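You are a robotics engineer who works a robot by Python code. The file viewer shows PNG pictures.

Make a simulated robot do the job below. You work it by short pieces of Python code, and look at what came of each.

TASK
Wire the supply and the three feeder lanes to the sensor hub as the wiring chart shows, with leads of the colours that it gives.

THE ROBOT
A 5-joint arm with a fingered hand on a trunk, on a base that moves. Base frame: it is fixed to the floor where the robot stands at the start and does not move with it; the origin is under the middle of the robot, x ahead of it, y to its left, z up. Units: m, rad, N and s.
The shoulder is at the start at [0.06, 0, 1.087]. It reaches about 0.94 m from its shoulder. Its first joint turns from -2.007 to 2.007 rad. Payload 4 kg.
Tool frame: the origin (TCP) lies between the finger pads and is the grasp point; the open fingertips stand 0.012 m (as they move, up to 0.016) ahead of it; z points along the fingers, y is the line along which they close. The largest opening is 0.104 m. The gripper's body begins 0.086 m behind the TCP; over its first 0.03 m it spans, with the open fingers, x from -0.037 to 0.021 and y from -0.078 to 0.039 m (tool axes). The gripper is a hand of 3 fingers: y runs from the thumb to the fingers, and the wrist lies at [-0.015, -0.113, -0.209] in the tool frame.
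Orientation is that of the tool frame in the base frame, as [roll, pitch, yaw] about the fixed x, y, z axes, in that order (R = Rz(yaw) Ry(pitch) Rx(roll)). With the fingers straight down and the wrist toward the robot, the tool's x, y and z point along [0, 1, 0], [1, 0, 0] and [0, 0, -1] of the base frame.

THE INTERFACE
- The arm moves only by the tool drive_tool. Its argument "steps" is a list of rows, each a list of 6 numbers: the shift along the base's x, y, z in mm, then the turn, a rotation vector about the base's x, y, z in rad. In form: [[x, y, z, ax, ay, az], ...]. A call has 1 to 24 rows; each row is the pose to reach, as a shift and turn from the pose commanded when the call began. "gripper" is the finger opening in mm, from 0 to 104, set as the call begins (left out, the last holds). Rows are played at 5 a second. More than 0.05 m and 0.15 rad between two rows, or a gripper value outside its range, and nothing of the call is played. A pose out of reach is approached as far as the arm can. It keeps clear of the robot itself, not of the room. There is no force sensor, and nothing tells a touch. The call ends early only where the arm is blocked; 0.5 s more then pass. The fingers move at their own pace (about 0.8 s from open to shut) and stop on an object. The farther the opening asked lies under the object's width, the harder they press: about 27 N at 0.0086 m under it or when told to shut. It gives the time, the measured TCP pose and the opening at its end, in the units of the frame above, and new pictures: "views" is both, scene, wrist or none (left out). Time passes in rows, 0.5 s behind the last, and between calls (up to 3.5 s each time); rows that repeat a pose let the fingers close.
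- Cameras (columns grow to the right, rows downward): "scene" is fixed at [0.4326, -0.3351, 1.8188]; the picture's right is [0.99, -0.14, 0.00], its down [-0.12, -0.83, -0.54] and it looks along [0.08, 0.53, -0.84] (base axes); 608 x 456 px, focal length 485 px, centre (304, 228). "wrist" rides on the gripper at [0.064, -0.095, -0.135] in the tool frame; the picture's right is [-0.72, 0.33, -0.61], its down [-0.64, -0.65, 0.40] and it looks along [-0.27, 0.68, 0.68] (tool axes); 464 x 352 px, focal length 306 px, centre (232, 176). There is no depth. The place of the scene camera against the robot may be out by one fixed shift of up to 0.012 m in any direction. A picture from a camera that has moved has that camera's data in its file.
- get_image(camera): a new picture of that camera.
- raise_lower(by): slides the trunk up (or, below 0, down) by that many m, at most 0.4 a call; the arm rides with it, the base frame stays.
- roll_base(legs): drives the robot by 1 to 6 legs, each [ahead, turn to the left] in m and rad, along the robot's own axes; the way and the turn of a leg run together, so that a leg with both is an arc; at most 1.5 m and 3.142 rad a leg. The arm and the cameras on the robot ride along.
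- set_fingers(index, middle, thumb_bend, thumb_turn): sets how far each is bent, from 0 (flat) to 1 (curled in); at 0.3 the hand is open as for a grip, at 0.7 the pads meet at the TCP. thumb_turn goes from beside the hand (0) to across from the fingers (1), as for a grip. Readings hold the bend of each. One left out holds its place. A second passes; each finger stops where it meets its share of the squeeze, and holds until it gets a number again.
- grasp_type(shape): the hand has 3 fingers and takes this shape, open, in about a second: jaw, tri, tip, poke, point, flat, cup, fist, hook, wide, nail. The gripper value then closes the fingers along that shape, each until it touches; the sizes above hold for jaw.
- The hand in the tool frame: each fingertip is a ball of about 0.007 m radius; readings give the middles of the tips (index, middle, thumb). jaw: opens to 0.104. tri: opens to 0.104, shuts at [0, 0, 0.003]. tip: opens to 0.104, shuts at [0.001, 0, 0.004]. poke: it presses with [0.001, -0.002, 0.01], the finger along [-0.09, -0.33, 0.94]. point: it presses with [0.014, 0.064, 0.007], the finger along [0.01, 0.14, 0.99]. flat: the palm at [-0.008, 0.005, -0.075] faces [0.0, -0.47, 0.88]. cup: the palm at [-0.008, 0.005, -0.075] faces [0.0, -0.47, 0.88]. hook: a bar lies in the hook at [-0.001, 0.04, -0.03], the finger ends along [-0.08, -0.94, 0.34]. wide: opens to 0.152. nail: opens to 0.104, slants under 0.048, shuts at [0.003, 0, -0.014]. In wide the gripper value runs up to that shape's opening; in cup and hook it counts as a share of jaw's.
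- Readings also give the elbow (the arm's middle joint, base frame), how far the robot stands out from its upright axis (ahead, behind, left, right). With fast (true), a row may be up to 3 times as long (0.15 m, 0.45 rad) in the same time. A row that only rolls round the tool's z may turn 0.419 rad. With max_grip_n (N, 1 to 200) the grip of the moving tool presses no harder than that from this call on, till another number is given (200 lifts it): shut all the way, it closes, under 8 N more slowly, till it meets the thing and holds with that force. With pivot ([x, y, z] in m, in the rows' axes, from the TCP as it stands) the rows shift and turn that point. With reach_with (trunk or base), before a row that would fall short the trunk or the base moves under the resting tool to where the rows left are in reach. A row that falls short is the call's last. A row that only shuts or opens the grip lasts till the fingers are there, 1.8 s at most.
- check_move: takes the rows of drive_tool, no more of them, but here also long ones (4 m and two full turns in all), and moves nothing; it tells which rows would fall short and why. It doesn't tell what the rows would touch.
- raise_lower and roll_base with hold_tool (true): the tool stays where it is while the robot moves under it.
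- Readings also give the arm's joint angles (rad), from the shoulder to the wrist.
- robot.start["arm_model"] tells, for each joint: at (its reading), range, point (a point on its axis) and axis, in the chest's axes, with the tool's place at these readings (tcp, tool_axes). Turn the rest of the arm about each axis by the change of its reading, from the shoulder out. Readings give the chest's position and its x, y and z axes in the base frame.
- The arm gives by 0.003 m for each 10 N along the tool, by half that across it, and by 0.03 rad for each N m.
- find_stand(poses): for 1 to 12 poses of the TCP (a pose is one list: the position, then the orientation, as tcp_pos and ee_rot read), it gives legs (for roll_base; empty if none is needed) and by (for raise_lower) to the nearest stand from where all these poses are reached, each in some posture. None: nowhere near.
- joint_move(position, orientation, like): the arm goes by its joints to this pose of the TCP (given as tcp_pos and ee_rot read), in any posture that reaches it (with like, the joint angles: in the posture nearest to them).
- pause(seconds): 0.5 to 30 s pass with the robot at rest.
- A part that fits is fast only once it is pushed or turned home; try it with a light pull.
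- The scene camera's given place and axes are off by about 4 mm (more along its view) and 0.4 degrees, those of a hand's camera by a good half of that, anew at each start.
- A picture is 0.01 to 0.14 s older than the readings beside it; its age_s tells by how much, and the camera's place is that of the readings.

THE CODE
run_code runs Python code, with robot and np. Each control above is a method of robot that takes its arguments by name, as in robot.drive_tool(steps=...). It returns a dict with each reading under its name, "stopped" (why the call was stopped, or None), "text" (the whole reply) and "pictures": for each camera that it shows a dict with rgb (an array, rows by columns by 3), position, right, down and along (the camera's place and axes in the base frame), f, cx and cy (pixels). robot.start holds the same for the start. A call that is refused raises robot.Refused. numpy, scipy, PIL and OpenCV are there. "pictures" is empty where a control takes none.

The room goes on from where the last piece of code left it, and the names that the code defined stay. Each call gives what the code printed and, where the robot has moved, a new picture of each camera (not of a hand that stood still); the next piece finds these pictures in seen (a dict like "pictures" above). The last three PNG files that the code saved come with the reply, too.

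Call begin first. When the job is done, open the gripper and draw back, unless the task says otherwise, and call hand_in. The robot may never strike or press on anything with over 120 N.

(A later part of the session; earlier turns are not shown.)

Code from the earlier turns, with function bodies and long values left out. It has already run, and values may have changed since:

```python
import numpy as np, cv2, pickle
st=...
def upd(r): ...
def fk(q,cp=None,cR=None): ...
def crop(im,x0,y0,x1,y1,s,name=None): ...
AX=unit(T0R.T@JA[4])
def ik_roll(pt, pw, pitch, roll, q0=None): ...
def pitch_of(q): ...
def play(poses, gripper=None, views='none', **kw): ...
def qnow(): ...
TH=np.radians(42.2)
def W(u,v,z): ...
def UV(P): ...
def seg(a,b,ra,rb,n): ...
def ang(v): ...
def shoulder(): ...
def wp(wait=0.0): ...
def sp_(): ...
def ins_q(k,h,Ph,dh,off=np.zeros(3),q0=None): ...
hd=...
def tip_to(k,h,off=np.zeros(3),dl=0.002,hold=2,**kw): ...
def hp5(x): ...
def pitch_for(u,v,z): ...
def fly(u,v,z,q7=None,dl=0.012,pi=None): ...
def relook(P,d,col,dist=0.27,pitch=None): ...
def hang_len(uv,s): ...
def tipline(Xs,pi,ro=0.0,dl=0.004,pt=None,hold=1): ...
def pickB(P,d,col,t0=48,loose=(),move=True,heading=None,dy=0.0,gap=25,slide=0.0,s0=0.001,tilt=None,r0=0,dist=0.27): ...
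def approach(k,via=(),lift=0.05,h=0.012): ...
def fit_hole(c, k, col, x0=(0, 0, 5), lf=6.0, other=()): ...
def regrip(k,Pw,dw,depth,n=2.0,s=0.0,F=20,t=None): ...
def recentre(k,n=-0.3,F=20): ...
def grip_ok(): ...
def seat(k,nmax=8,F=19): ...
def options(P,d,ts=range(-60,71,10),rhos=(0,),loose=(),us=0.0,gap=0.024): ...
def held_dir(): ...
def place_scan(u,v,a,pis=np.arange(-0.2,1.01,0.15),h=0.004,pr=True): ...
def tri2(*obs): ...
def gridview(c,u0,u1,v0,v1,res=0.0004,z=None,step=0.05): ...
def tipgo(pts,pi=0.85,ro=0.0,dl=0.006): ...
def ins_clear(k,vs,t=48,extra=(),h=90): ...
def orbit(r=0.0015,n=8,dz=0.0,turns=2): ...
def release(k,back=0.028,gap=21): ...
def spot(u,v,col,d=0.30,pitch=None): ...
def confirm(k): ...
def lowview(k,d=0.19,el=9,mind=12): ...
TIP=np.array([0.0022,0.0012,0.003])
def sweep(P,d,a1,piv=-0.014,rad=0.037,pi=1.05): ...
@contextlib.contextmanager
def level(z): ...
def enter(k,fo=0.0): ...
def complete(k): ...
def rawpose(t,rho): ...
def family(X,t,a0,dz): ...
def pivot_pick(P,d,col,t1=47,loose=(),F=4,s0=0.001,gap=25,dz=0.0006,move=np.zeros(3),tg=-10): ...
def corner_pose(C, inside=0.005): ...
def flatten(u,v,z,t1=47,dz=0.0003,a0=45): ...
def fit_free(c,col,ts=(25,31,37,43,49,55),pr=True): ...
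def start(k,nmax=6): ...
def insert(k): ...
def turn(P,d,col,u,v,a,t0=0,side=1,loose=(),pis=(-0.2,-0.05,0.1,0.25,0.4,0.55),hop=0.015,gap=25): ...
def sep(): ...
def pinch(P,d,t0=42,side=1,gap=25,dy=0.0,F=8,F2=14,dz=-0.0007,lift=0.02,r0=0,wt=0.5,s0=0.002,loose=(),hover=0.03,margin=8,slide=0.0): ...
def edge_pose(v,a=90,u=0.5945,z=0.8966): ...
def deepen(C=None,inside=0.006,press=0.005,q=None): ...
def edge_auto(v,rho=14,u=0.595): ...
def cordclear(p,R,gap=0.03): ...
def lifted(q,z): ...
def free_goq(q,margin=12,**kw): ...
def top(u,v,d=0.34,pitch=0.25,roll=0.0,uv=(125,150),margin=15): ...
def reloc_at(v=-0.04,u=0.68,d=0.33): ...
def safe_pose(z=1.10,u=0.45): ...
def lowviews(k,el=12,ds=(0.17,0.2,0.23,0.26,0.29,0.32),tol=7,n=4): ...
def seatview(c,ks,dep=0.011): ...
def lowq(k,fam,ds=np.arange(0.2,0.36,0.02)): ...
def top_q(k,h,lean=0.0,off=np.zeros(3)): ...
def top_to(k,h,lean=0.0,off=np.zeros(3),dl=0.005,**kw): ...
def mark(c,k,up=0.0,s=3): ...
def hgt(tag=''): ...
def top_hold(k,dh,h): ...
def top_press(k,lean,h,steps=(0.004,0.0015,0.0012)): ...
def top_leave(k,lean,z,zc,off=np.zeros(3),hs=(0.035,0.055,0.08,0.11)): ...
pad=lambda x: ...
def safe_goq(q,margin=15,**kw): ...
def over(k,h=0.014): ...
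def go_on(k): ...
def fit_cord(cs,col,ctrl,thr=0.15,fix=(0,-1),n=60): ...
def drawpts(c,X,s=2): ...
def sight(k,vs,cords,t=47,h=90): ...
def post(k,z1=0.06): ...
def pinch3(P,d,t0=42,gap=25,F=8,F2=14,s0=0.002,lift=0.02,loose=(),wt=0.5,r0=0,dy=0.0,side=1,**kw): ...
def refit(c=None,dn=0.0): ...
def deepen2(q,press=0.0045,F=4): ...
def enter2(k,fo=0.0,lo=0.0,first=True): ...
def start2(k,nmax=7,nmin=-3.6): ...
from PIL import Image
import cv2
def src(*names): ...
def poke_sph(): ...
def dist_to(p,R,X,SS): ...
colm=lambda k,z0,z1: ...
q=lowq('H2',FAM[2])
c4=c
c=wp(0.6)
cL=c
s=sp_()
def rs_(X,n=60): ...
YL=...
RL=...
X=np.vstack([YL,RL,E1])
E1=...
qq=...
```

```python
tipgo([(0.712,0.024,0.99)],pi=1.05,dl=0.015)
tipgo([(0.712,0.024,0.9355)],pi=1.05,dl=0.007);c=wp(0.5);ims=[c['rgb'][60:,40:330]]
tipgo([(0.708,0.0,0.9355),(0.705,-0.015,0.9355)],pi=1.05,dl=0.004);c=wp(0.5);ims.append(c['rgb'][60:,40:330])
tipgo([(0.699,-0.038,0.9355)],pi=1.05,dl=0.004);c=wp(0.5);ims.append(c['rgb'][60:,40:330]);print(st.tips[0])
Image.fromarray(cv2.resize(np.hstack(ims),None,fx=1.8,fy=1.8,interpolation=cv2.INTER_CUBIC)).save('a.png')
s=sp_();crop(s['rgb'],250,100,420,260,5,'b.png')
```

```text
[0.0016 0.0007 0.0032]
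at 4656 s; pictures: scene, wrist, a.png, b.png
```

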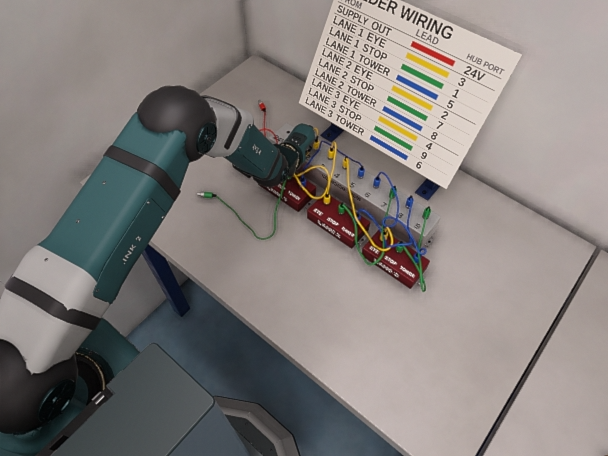

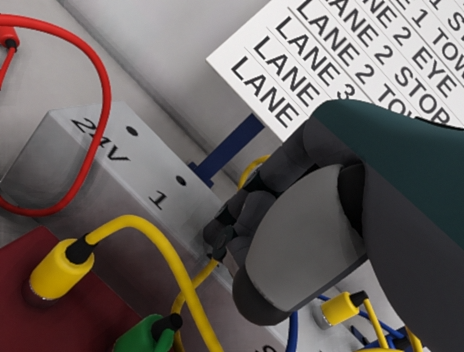

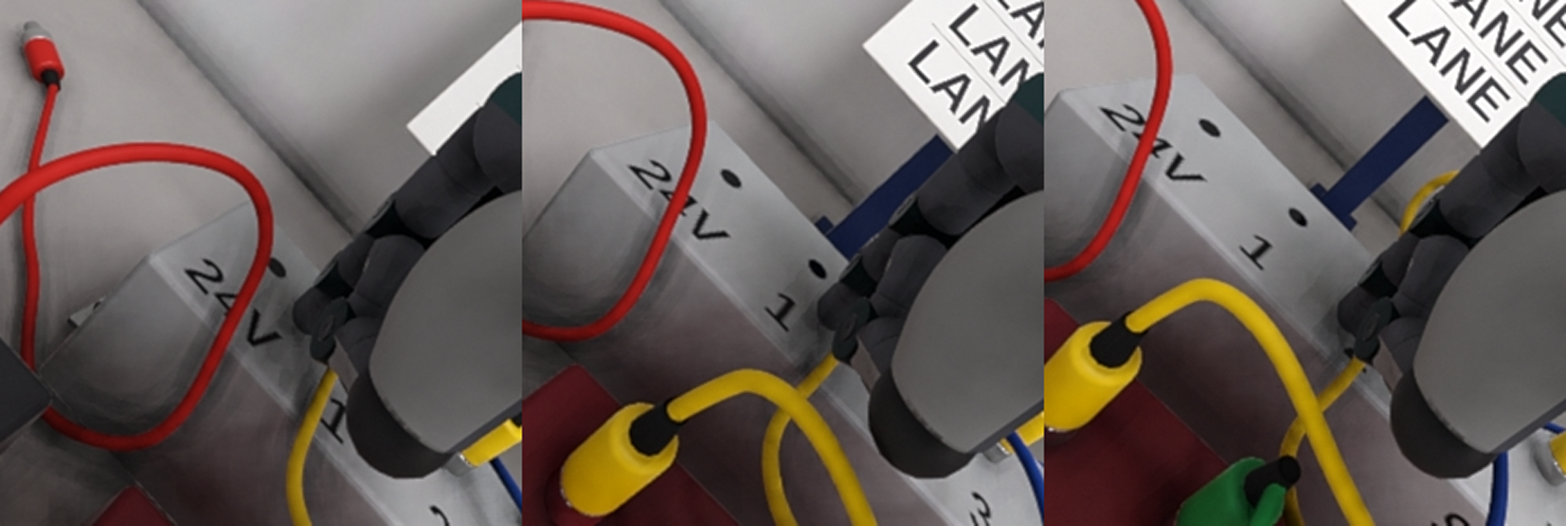

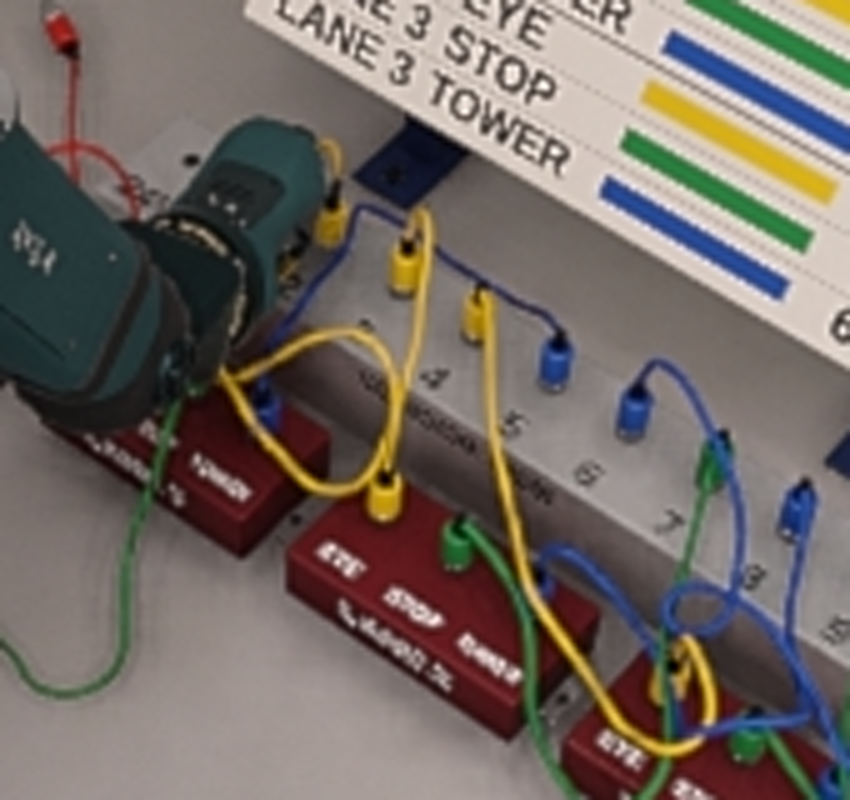

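```python
tipgo([(0.693,-0.053,0.9355)],pi=1.08,dl=0.003);c=wp(2.0);ims=[c['rgb'][60:,40:330]]
tipgo([(0.698,-0.035,0.9365),(0.70,-0.018,0.938)],pi=1.05,dl=0.003);c=wp(0.5);ims.append(c['rgb'][60:,40:330])
tipgo([(0.70,-0.005,0.95),(0.70,0.0,0.99)],pi=1.05,dl=0.006);c=wp(0.5);ims.append(c['rgb'][60:,40:330]);print(st.tips[0]);c5=c
tipgo([(0.70,0.01,1.04)],pi=1.05,dl=0.012);c6=wp(0.5)
Image.fromarray(cv2.resize(np.hstack(ims),None,fx=1.8,fy=1.8,interpolation=cv2.INTER_CUBIC)).save('a.png')
s=sp_();crop(s['rgb'],250,100,420,260,5,'b.png')
```

```text
[0.0016 0.0007 0.0032]
at 4668 s; pictures: scene, wrist, a.png, b.png
```

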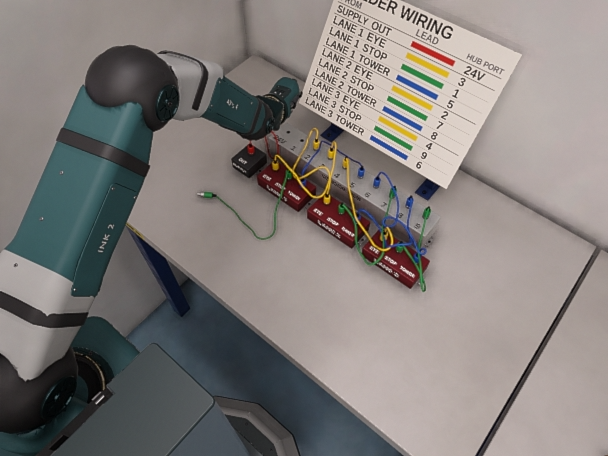

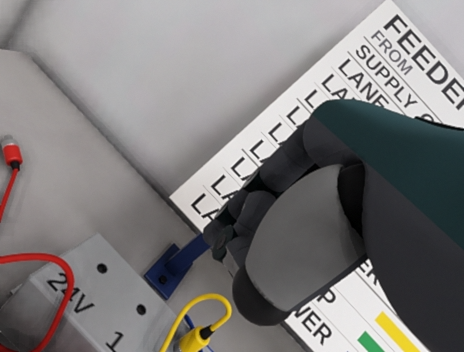

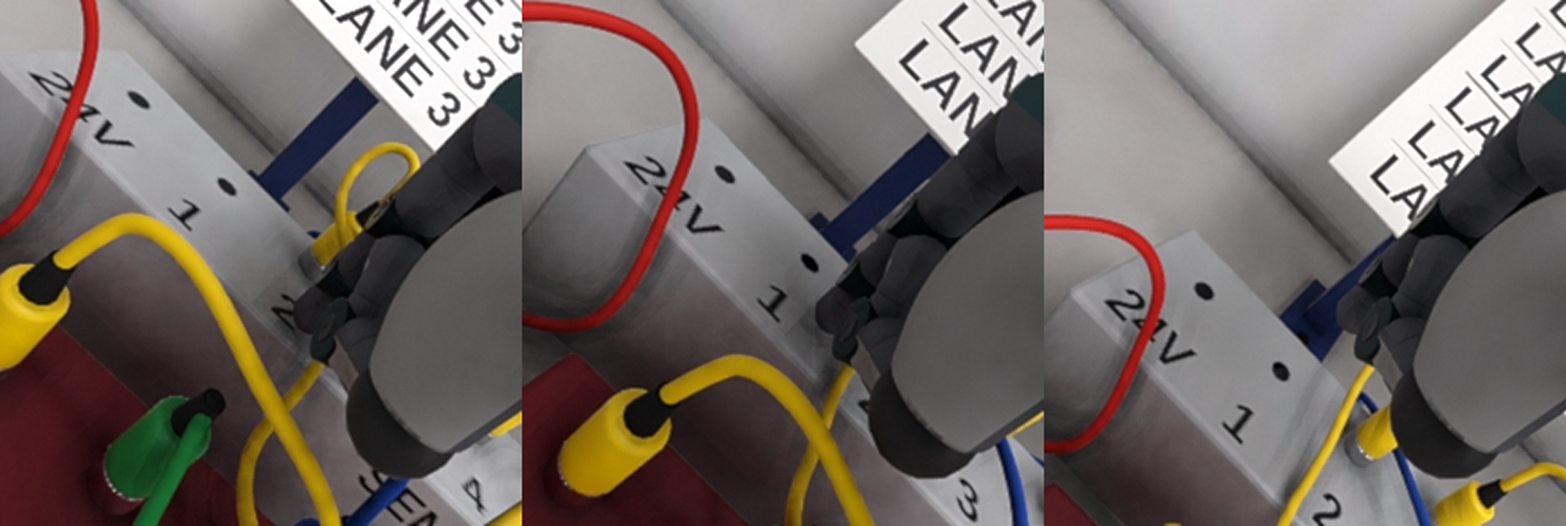

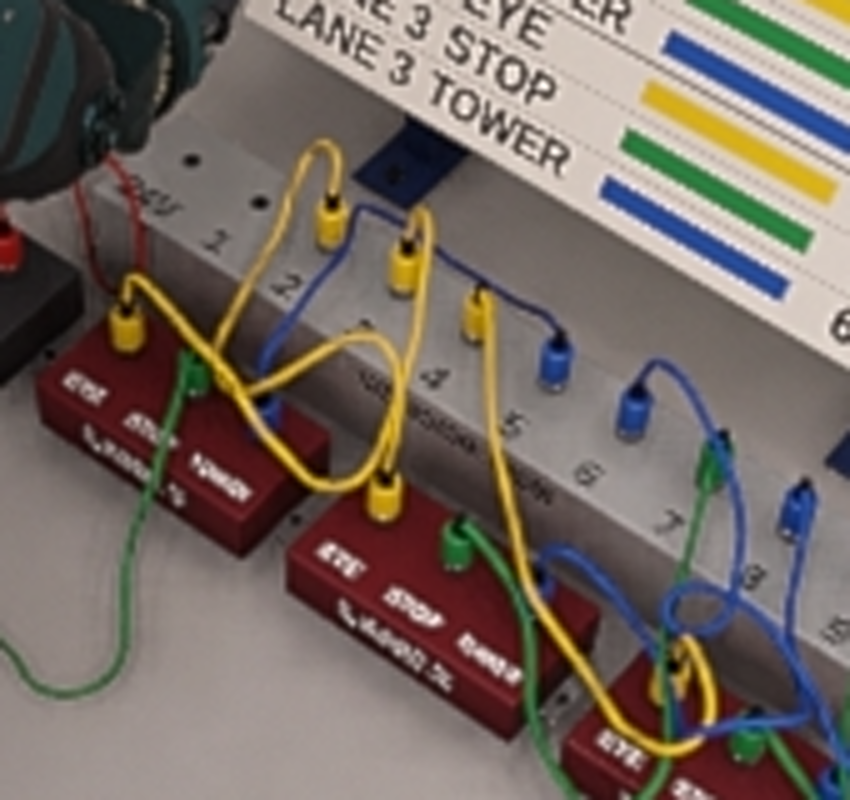

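```python
tipgo([(0.69,0.01,1.09)],pi=1.05,dl=0.015)
upd(robot.grasp_type(shape='tip'));play([(st.Cp,st.CR)]*4,gripper=25)
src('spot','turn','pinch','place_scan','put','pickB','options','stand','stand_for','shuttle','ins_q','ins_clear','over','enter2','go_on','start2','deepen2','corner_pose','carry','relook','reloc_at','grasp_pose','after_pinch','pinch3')
```

```text
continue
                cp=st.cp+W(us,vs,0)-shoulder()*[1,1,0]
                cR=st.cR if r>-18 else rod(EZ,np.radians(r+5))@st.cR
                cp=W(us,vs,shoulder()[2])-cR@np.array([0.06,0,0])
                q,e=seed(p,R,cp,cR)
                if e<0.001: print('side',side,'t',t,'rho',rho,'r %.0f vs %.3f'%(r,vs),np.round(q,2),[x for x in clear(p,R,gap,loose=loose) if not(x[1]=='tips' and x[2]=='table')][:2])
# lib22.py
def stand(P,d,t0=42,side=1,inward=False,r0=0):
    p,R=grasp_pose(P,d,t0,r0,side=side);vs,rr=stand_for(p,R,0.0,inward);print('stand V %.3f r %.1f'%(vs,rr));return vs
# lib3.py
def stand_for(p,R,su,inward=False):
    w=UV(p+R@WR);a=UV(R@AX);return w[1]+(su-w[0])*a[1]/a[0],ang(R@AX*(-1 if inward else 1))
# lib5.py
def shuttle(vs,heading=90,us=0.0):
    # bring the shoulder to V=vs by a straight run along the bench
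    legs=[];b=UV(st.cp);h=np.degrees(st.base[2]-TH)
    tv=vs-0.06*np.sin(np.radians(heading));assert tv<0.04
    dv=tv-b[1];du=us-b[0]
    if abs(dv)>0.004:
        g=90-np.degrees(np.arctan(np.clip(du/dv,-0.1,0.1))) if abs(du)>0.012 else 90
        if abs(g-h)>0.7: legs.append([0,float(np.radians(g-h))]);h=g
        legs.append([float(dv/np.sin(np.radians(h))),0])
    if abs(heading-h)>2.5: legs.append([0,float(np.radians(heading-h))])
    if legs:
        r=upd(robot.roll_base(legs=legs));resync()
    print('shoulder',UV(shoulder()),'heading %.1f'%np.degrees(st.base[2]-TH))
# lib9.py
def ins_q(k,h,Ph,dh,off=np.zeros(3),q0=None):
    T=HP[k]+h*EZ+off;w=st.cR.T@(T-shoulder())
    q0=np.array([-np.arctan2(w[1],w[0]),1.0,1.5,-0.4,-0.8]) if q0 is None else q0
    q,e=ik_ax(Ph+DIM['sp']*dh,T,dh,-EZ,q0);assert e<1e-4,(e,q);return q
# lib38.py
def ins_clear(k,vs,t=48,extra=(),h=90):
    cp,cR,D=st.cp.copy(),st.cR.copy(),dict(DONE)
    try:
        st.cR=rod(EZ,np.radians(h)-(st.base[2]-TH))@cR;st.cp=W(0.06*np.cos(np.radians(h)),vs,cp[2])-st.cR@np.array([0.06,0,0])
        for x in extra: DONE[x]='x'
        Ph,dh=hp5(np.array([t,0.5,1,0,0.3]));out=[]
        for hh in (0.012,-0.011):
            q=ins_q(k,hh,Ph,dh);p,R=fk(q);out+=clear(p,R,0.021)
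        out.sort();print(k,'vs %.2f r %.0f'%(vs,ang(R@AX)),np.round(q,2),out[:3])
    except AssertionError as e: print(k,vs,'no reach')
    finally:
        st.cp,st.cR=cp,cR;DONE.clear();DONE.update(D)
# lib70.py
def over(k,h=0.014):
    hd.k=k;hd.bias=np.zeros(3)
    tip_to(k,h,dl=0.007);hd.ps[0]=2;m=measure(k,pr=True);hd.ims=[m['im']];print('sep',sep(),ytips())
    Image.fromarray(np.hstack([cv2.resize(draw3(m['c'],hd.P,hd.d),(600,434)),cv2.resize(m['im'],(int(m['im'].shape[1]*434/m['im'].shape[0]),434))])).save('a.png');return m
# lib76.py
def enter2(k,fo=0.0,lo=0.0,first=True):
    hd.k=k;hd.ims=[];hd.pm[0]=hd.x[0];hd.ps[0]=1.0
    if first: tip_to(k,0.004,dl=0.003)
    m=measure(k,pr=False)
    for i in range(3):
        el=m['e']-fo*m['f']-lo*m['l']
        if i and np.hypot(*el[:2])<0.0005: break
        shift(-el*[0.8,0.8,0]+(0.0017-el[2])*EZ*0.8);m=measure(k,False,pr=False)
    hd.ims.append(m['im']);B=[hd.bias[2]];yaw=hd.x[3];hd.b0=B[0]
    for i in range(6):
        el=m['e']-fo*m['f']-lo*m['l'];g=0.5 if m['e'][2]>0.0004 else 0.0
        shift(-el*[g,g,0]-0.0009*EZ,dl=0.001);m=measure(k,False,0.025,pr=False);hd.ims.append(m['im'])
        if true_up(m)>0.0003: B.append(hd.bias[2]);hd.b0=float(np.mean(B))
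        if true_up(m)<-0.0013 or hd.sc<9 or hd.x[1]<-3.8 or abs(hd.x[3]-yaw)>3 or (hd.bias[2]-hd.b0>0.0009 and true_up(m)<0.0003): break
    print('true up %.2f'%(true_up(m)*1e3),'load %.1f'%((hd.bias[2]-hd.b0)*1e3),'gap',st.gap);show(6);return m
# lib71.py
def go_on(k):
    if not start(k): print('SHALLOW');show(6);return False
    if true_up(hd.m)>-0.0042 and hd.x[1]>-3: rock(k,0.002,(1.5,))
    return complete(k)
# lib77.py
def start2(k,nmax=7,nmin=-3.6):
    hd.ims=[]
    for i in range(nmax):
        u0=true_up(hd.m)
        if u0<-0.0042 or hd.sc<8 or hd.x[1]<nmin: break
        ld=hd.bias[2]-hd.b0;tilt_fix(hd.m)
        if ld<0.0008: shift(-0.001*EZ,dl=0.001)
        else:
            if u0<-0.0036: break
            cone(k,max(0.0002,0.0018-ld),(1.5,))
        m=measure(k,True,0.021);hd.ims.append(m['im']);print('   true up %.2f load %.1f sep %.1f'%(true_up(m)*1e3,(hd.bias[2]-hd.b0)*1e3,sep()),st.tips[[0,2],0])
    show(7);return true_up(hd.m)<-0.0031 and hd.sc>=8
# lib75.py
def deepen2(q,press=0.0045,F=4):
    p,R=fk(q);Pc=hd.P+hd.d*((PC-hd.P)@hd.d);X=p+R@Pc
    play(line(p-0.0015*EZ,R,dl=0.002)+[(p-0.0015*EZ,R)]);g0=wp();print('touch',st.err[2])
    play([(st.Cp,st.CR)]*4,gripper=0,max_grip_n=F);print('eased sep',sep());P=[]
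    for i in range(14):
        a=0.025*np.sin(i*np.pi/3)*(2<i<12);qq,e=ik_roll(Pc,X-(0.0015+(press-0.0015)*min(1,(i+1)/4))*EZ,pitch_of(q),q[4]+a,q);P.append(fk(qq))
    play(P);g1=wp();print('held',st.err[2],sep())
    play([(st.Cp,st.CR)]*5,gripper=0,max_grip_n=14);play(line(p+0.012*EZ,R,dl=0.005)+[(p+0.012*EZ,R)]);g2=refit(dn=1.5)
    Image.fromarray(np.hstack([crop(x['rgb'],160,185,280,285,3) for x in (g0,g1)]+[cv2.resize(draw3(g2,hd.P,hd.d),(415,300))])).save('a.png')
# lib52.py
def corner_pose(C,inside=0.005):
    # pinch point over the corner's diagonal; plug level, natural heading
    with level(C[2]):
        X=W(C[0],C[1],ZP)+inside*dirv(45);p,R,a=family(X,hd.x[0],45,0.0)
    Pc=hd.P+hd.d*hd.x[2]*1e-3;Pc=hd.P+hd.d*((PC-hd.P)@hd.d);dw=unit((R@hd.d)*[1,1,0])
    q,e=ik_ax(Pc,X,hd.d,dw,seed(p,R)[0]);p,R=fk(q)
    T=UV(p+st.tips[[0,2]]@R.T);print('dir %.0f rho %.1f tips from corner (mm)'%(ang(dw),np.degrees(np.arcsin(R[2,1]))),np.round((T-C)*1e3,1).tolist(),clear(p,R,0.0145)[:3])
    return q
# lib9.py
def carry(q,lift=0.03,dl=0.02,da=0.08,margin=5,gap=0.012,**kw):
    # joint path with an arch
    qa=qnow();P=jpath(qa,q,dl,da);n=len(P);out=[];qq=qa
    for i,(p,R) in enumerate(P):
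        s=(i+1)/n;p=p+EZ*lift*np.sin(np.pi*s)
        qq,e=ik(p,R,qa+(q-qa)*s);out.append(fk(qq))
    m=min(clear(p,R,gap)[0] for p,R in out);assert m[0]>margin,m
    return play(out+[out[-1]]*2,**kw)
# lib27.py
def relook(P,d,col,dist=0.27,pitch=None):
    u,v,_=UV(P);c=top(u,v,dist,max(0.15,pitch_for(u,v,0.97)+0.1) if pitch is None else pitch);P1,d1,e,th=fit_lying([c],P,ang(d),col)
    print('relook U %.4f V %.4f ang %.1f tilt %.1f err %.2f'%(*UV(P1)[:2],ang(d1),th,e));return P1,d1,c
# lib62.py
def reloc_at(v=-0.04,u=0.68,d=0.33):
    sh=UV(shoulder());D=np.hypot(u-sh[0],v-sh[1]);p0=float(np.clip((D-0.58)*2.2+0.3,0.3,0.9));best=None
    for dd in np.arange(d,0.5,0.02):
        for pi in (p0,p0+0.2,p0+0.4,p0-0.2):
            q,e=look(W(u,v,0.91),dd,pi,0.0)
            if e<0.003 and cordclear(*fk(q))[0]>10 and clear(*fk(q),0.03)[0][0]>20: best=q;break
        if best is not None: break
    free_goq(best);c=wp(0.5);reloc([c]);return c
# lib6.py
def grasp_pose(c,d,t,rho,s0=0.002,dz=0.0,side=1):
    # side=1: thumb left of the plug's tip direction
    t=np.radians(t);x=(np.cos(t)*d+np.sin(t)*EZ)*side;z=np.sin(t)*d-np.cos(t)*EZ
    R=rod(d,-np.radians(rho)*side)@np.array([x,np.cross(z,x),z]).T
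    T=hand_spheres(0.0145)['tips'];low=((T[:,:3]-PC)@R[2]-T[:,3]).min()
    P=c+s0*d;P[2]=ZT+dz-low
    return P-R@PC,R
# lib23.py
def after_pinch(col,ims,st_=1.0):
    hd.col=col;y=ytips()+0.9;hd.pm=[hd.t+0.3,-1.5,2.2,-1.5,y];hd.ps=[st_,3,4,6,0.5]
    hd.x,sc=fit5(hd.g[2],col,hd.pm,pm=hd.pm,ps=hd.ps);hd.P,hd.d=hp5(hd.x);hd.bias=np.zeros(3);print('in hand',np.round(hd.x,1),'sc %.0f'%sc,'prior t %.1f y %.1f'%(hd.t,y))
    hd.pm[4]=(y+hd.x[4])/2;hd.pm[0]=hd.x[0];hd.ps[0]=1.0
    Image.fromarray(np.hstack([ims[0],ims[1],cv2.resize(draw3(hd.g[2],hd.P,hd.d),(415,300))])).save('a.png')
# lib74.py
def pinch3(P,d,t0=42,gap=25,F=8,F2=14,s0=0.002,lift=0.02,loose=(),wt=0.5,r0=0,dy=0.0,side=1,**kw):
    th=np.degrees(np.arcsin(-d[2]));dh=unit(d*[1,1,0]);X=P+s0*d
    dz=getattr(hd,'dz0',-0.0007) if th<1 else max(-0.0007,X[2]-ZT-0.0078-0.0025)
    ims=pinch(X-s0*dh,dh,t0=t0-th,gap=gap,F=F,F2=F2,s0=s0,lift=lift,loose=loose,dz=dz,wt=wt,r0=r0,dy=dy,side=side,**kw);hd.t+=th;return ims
at 4673 s; pictures: scene, wrist
```

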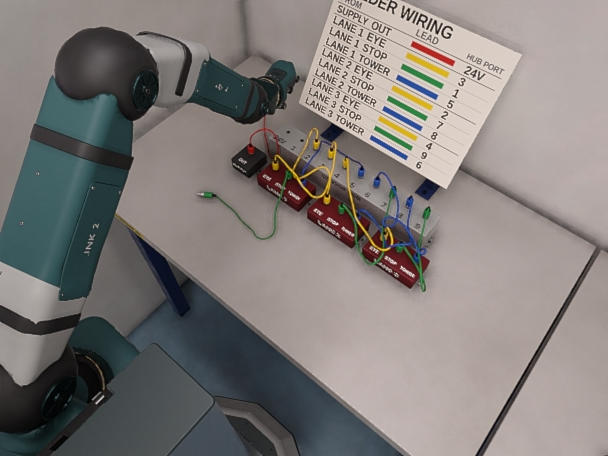

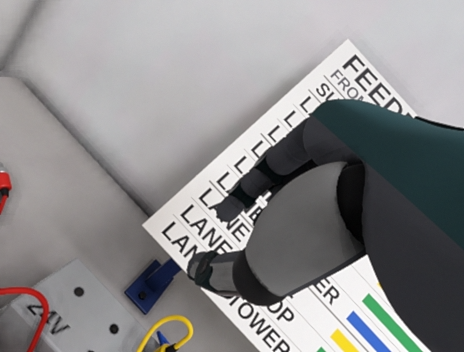

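```python
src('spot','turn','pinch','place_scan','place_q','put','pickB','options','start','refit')
P,d=spot(0.485,0.095,'g')
```

```text
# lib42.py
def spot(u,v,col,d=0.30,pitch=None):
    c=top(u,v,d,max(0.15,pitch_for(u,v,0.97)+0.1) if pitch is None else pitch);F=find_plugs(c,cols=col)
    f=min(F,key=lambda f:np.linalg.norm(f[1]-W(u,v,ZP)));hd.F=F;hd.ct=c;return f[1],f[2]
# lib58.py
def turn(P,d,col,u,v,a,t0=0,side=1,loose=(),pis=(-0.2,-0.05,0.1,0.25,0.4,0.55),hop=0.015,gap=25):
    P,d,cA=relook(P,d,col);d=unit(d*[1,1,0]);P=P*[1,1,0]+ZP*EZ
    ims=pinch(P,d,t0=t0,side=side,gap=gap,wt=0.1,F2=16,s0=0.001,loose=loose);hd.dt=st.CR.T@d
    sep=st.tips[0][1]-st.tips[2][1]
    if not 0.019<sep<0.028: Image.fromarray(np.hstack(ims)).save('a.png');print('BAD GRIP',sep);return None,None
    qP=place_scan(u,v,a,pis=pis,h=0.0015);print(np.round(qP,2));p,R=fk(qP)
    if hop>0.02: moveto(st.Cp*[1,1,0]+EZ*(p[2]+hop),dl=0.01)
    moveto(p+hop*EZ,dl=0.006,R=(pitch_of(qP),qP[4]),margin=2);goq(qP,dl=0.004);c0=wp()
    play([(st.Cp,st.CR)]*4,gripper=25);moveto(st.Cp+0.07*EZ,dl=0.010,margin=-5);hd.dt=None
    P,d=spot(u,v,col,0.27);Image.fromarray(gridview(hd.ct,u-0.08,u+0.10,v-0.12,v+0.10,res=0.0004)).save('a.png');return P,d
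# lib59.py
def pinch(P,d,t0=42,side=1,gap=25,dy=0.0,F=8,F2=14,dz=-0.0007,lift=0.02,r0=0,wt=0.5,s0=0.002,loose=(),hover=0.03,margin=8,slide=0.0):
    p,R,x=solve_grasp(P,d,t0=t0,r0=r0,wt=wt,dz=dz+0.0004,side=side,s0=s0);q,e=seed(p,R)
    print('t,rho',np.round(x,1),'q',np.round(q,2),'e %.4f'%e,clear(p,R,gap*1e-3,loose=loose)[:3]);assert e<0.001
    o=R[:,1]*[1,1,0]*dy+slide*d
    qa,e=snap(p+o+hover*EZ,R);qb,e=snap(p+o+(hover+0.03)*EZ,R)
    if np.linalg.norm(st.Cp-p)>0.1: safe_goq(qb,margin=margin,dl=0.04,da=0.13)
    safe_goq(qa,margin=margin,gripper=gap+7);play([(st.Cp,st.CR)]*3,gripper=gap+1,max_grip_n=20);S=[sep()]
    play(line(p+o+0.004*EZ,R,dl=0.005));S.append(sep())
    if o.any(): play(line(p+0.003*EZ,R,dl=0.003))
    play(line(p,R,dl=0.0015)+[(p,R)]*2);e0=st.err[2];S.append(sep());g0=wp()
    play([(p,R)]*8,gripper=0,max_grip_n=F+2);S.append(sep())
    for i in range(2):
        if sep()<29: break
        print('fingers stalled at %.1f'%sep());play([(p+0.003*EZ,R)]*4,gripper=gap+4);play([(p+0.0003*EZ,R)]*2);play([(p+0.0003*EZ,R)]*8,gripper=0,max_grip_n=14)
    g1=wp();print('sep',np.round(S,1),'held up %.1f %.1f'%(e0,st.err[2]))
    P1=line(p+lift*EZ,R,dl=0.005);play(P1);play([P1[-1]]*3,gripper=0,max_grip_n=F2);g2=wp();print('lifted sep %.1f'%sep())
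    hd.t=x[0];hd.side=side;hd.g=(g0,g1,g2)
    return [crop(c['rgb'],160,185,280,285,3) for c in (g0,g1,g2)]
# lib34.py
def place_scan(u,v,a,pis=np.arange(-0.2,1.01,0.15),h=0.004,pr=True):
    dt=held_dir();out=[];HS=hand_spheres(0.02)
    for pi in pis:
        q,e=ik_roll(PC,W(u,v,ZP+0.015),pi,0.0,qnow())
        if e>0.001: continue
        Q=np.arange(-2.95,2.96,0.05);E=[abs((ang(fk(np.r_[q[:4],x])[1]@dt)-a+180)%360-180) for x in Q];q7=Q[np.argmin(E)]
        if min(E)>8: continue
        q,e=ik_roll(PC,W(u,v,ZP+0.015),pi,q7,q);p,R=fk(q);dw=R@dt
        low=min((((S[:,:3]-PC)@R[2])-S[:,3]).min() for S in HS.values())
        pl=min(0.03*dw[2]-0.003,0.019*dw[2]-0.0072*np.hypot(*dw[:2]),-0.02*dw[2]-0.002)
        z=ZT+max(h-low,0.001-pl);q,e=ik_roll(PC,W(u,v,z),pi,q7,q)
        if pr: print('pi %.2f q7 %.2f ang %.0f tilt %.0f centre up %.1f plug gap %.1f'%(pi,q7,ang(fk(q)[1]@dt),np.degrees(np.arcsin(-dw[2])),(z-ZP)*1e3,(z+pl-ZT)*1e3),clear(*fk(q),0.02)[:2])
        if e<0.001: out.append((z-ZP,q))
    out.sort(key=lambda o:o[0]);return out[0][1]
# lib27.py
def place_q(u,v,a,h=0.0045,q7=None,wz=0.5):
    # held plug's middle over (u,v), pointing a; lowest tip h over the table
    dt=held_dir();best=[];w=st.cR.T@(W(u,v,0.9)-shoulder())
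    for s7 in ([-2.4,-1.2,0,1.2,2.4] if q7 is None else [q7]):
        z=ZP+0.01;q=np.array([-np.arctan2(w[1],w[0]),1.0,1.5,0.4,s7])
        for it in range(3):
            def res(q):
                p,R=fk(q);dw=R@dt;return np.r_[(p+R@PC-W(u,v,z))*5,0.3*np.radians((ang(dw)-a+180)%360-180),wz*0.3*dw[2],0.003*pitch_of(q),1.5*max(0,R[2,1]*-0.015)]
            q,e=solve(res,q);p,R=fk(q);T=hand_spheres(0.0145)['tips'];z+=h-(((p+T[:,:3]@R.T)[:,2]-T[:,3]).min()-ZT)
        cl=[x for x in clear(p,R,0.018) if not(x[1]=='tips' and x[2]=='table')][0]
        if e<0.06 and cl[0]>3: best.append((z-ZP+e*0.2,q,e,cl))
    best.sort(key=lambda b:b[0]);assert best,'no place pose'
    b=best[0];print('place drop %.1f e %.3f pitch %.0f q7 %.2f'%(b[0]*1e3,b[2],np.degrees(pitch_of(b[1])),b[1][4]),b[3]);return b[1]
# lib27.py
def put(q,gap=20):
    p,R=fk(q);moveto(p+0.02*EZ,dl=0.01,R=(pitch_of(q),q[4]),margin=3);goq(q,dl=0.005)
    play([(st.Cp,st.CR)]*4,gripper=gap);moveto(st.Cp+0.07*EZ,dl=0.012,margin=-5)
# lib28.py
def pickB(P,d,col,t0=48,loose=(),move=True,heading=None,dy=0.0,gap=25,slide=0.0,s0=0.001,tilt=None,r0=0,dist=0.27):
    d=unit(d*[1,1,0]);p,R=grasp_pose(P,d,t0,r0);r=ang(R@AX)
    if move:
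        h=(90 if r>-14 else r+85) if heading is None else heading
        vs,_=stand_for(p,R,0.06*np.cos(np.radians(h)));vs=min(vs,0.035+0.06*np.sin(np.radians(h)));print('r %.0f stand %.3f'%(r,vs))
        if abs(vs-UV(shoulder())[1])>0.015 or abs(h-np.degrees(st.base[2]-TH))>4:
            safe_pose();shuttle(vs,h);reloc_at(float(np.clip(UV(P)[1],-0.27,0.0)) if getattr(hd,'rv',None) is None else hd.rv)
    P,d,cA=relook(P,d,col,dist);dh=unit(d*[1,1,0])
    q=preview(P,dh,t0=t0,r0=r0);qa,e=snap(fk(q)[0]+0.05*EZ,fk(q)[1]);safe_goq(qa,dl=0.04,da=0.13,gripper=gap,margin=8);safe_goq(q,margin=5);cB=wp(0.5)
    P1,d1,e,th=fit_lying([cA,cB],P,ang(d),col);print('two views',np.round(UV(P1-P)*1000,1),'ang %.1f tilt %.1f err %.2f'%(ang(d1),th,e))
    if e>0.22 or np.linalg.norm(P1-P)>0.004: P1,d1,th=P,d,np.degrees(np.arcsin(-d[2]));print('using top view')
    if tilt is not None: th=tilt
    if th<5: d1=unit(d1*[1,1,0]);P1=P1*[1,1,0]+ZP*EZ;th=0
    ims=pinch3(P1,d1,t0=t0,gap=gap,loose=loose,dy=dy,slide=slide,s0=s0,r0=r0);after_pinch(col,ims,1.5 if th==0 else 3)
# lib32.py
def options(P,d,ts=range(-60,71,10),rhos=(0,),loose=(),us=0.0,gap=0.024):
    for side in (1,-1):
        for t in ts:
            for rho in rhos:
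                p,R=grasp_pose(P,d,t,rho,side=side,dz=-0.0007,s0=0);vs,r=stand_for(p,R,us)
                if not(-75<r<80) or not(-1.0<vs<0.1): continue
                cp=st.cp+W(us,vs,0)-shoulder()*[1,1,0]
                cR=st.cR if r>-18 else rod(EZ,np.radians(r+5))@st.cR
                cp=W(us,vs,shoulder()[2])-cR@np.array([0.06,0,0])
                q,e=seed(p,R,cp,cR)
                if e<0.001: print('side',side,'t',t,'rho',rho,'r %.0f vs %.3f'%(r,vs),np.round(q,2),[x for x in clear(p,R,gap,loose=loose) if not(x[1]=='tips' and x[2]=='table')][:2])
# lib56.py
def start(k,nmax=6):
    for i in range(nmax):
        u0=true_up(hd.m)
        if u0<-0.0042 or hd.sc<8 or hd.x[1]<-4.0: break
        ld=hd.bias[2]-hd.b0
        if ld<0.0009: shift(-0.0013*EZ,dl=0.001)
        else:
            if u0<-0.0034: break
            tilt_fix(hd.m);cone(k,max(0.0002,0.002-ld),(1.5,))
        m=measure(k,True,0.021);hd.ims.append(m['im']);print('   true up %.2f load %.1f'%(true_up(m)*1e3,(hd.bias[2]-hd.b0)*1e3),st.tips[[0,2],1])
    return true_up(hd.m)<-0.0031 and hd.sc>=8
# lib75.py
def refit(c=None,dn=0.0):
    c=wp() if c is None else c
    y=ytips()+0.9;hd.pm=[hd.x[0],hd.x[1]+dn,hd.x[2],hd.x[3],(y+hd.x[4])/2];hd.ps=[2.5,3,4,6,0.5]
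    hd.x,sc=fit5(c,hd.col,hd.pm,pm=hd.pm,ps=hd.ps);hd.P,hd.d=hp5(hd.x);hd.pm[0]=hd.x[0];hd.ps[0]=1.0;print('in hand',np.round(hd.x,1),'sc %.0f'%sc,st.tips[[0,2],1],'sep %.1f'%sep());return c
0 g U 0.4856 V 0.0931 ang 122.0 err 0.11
at 4676 s; pictures: scene, wrist
```

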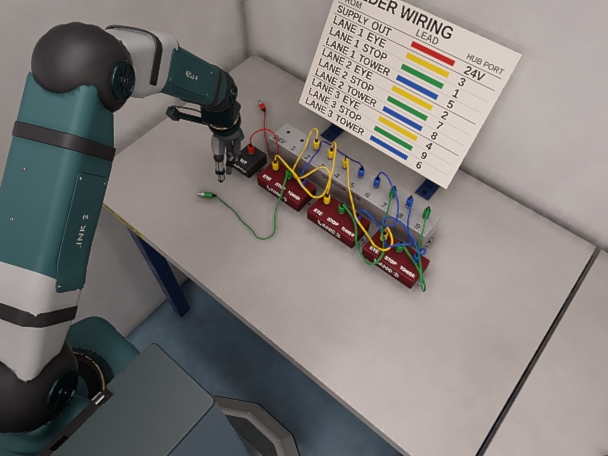

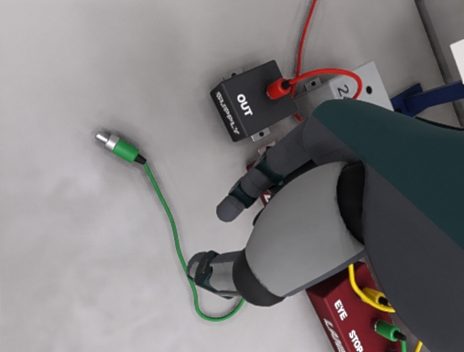

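```python
Image.fromarray(gridview(hd.ct,0.40,0.66,-0.16,0.17,res=0.0004)).save('a.png')
print(UV(shoulder()),np.degrees(st.base[2]-TH))
options(P,d,ts=range(-40,61,10))
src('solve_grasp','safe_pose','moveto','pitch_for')
```

```text
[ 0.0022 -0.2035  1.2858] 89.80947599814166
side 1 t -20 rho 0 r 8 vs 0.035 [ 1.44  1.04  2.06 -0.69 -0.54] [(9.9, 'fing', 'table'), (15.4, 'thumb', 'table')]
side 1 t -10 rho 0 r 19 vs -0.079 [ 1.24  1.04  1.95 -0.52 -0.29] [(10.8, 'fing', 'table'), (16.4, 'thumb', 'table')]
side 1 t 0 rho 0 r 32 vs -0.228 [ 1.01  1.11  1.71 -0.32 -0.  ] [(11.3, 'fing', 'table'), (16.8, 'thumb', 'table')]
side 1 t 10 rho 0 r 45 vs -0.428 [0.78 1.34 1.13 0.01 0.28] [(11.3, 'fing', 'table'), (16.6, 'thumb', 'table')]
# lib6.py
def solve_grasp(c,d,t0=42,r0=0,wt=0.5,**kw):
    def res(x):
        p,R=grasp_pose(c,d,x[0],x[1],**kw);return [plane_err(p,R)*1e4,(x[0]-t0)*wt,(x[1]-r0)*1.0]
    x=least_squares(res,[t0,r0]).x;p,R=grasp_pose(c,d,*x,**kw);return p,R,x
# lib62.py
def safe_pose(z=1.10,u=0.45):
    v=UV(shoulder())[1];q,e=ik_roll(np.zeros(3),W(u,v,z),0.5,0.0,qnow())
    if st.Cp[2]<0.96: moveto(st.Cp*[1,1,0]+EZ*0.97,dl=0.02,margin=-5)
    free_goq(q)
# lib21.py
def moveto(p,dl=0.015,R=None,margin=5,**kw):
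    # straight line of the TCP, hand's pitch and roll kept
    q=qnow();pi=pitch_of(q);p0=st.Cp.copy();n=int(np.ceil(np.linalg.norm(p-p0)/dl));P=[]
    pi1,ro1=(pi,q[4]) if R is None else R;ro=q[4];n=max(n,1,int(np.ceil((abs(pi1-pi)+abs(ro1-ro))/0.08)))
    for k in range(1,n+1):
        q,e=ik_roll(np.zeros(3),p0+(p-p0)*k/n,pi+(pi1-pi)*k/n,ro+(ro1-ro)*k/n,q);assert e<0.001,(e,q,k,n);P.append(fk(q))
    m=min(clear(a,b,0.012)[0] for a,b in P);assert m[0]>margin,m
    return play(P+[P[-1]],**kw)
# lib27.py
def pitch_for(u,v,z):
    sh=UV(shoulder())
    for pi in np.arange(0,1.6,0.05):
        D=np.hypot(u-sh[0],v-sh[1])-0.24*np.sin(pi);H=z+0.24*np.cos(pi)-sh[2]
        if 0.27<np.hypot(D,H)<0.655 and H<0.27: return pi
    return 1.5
at 4676 s; pictures: a.png
```

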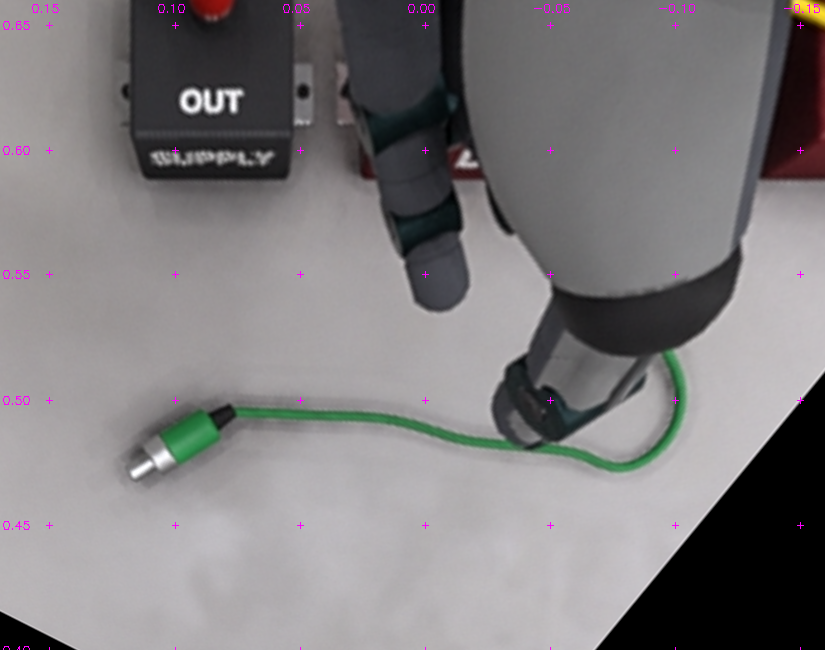

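```python
Ph,dh=hp5(np.array([47,0,1,0,0.3]));hd.P,hd.d=Ph,dh
q=ins_q('H1',0.05,Ph,dh);p,R=fk(q);print(np.round(q,2),UV(p),ang(R@AX))
free_goq(lifted(q,1.07),gripper=14)
u,v,z=UV(p);fly(u,v,z,q7=q[4],pi=pitch_of(q));c7=wp(0.5)
tip_to('H1',0.012,dl=0.007);c8=wp(0.5);print(sep())
Image.fromarray(np.hstack([mark(c7,'H1',s=2)[:,:640],mark(c8,'H1',s=2)[:,:640]])).save('a.png')
s=sp_();crop(s['rgb'],230,100,400,260,5,'b.png')
```

```text
[ 1.27  1.09  1.33 -0.23 -1.  ] [ 0.7275 -0.0016  1.0062] 17.19663336601855
27.599999999999998
at 4684 s; pictures: scene, wrist, a.png, b.png
```

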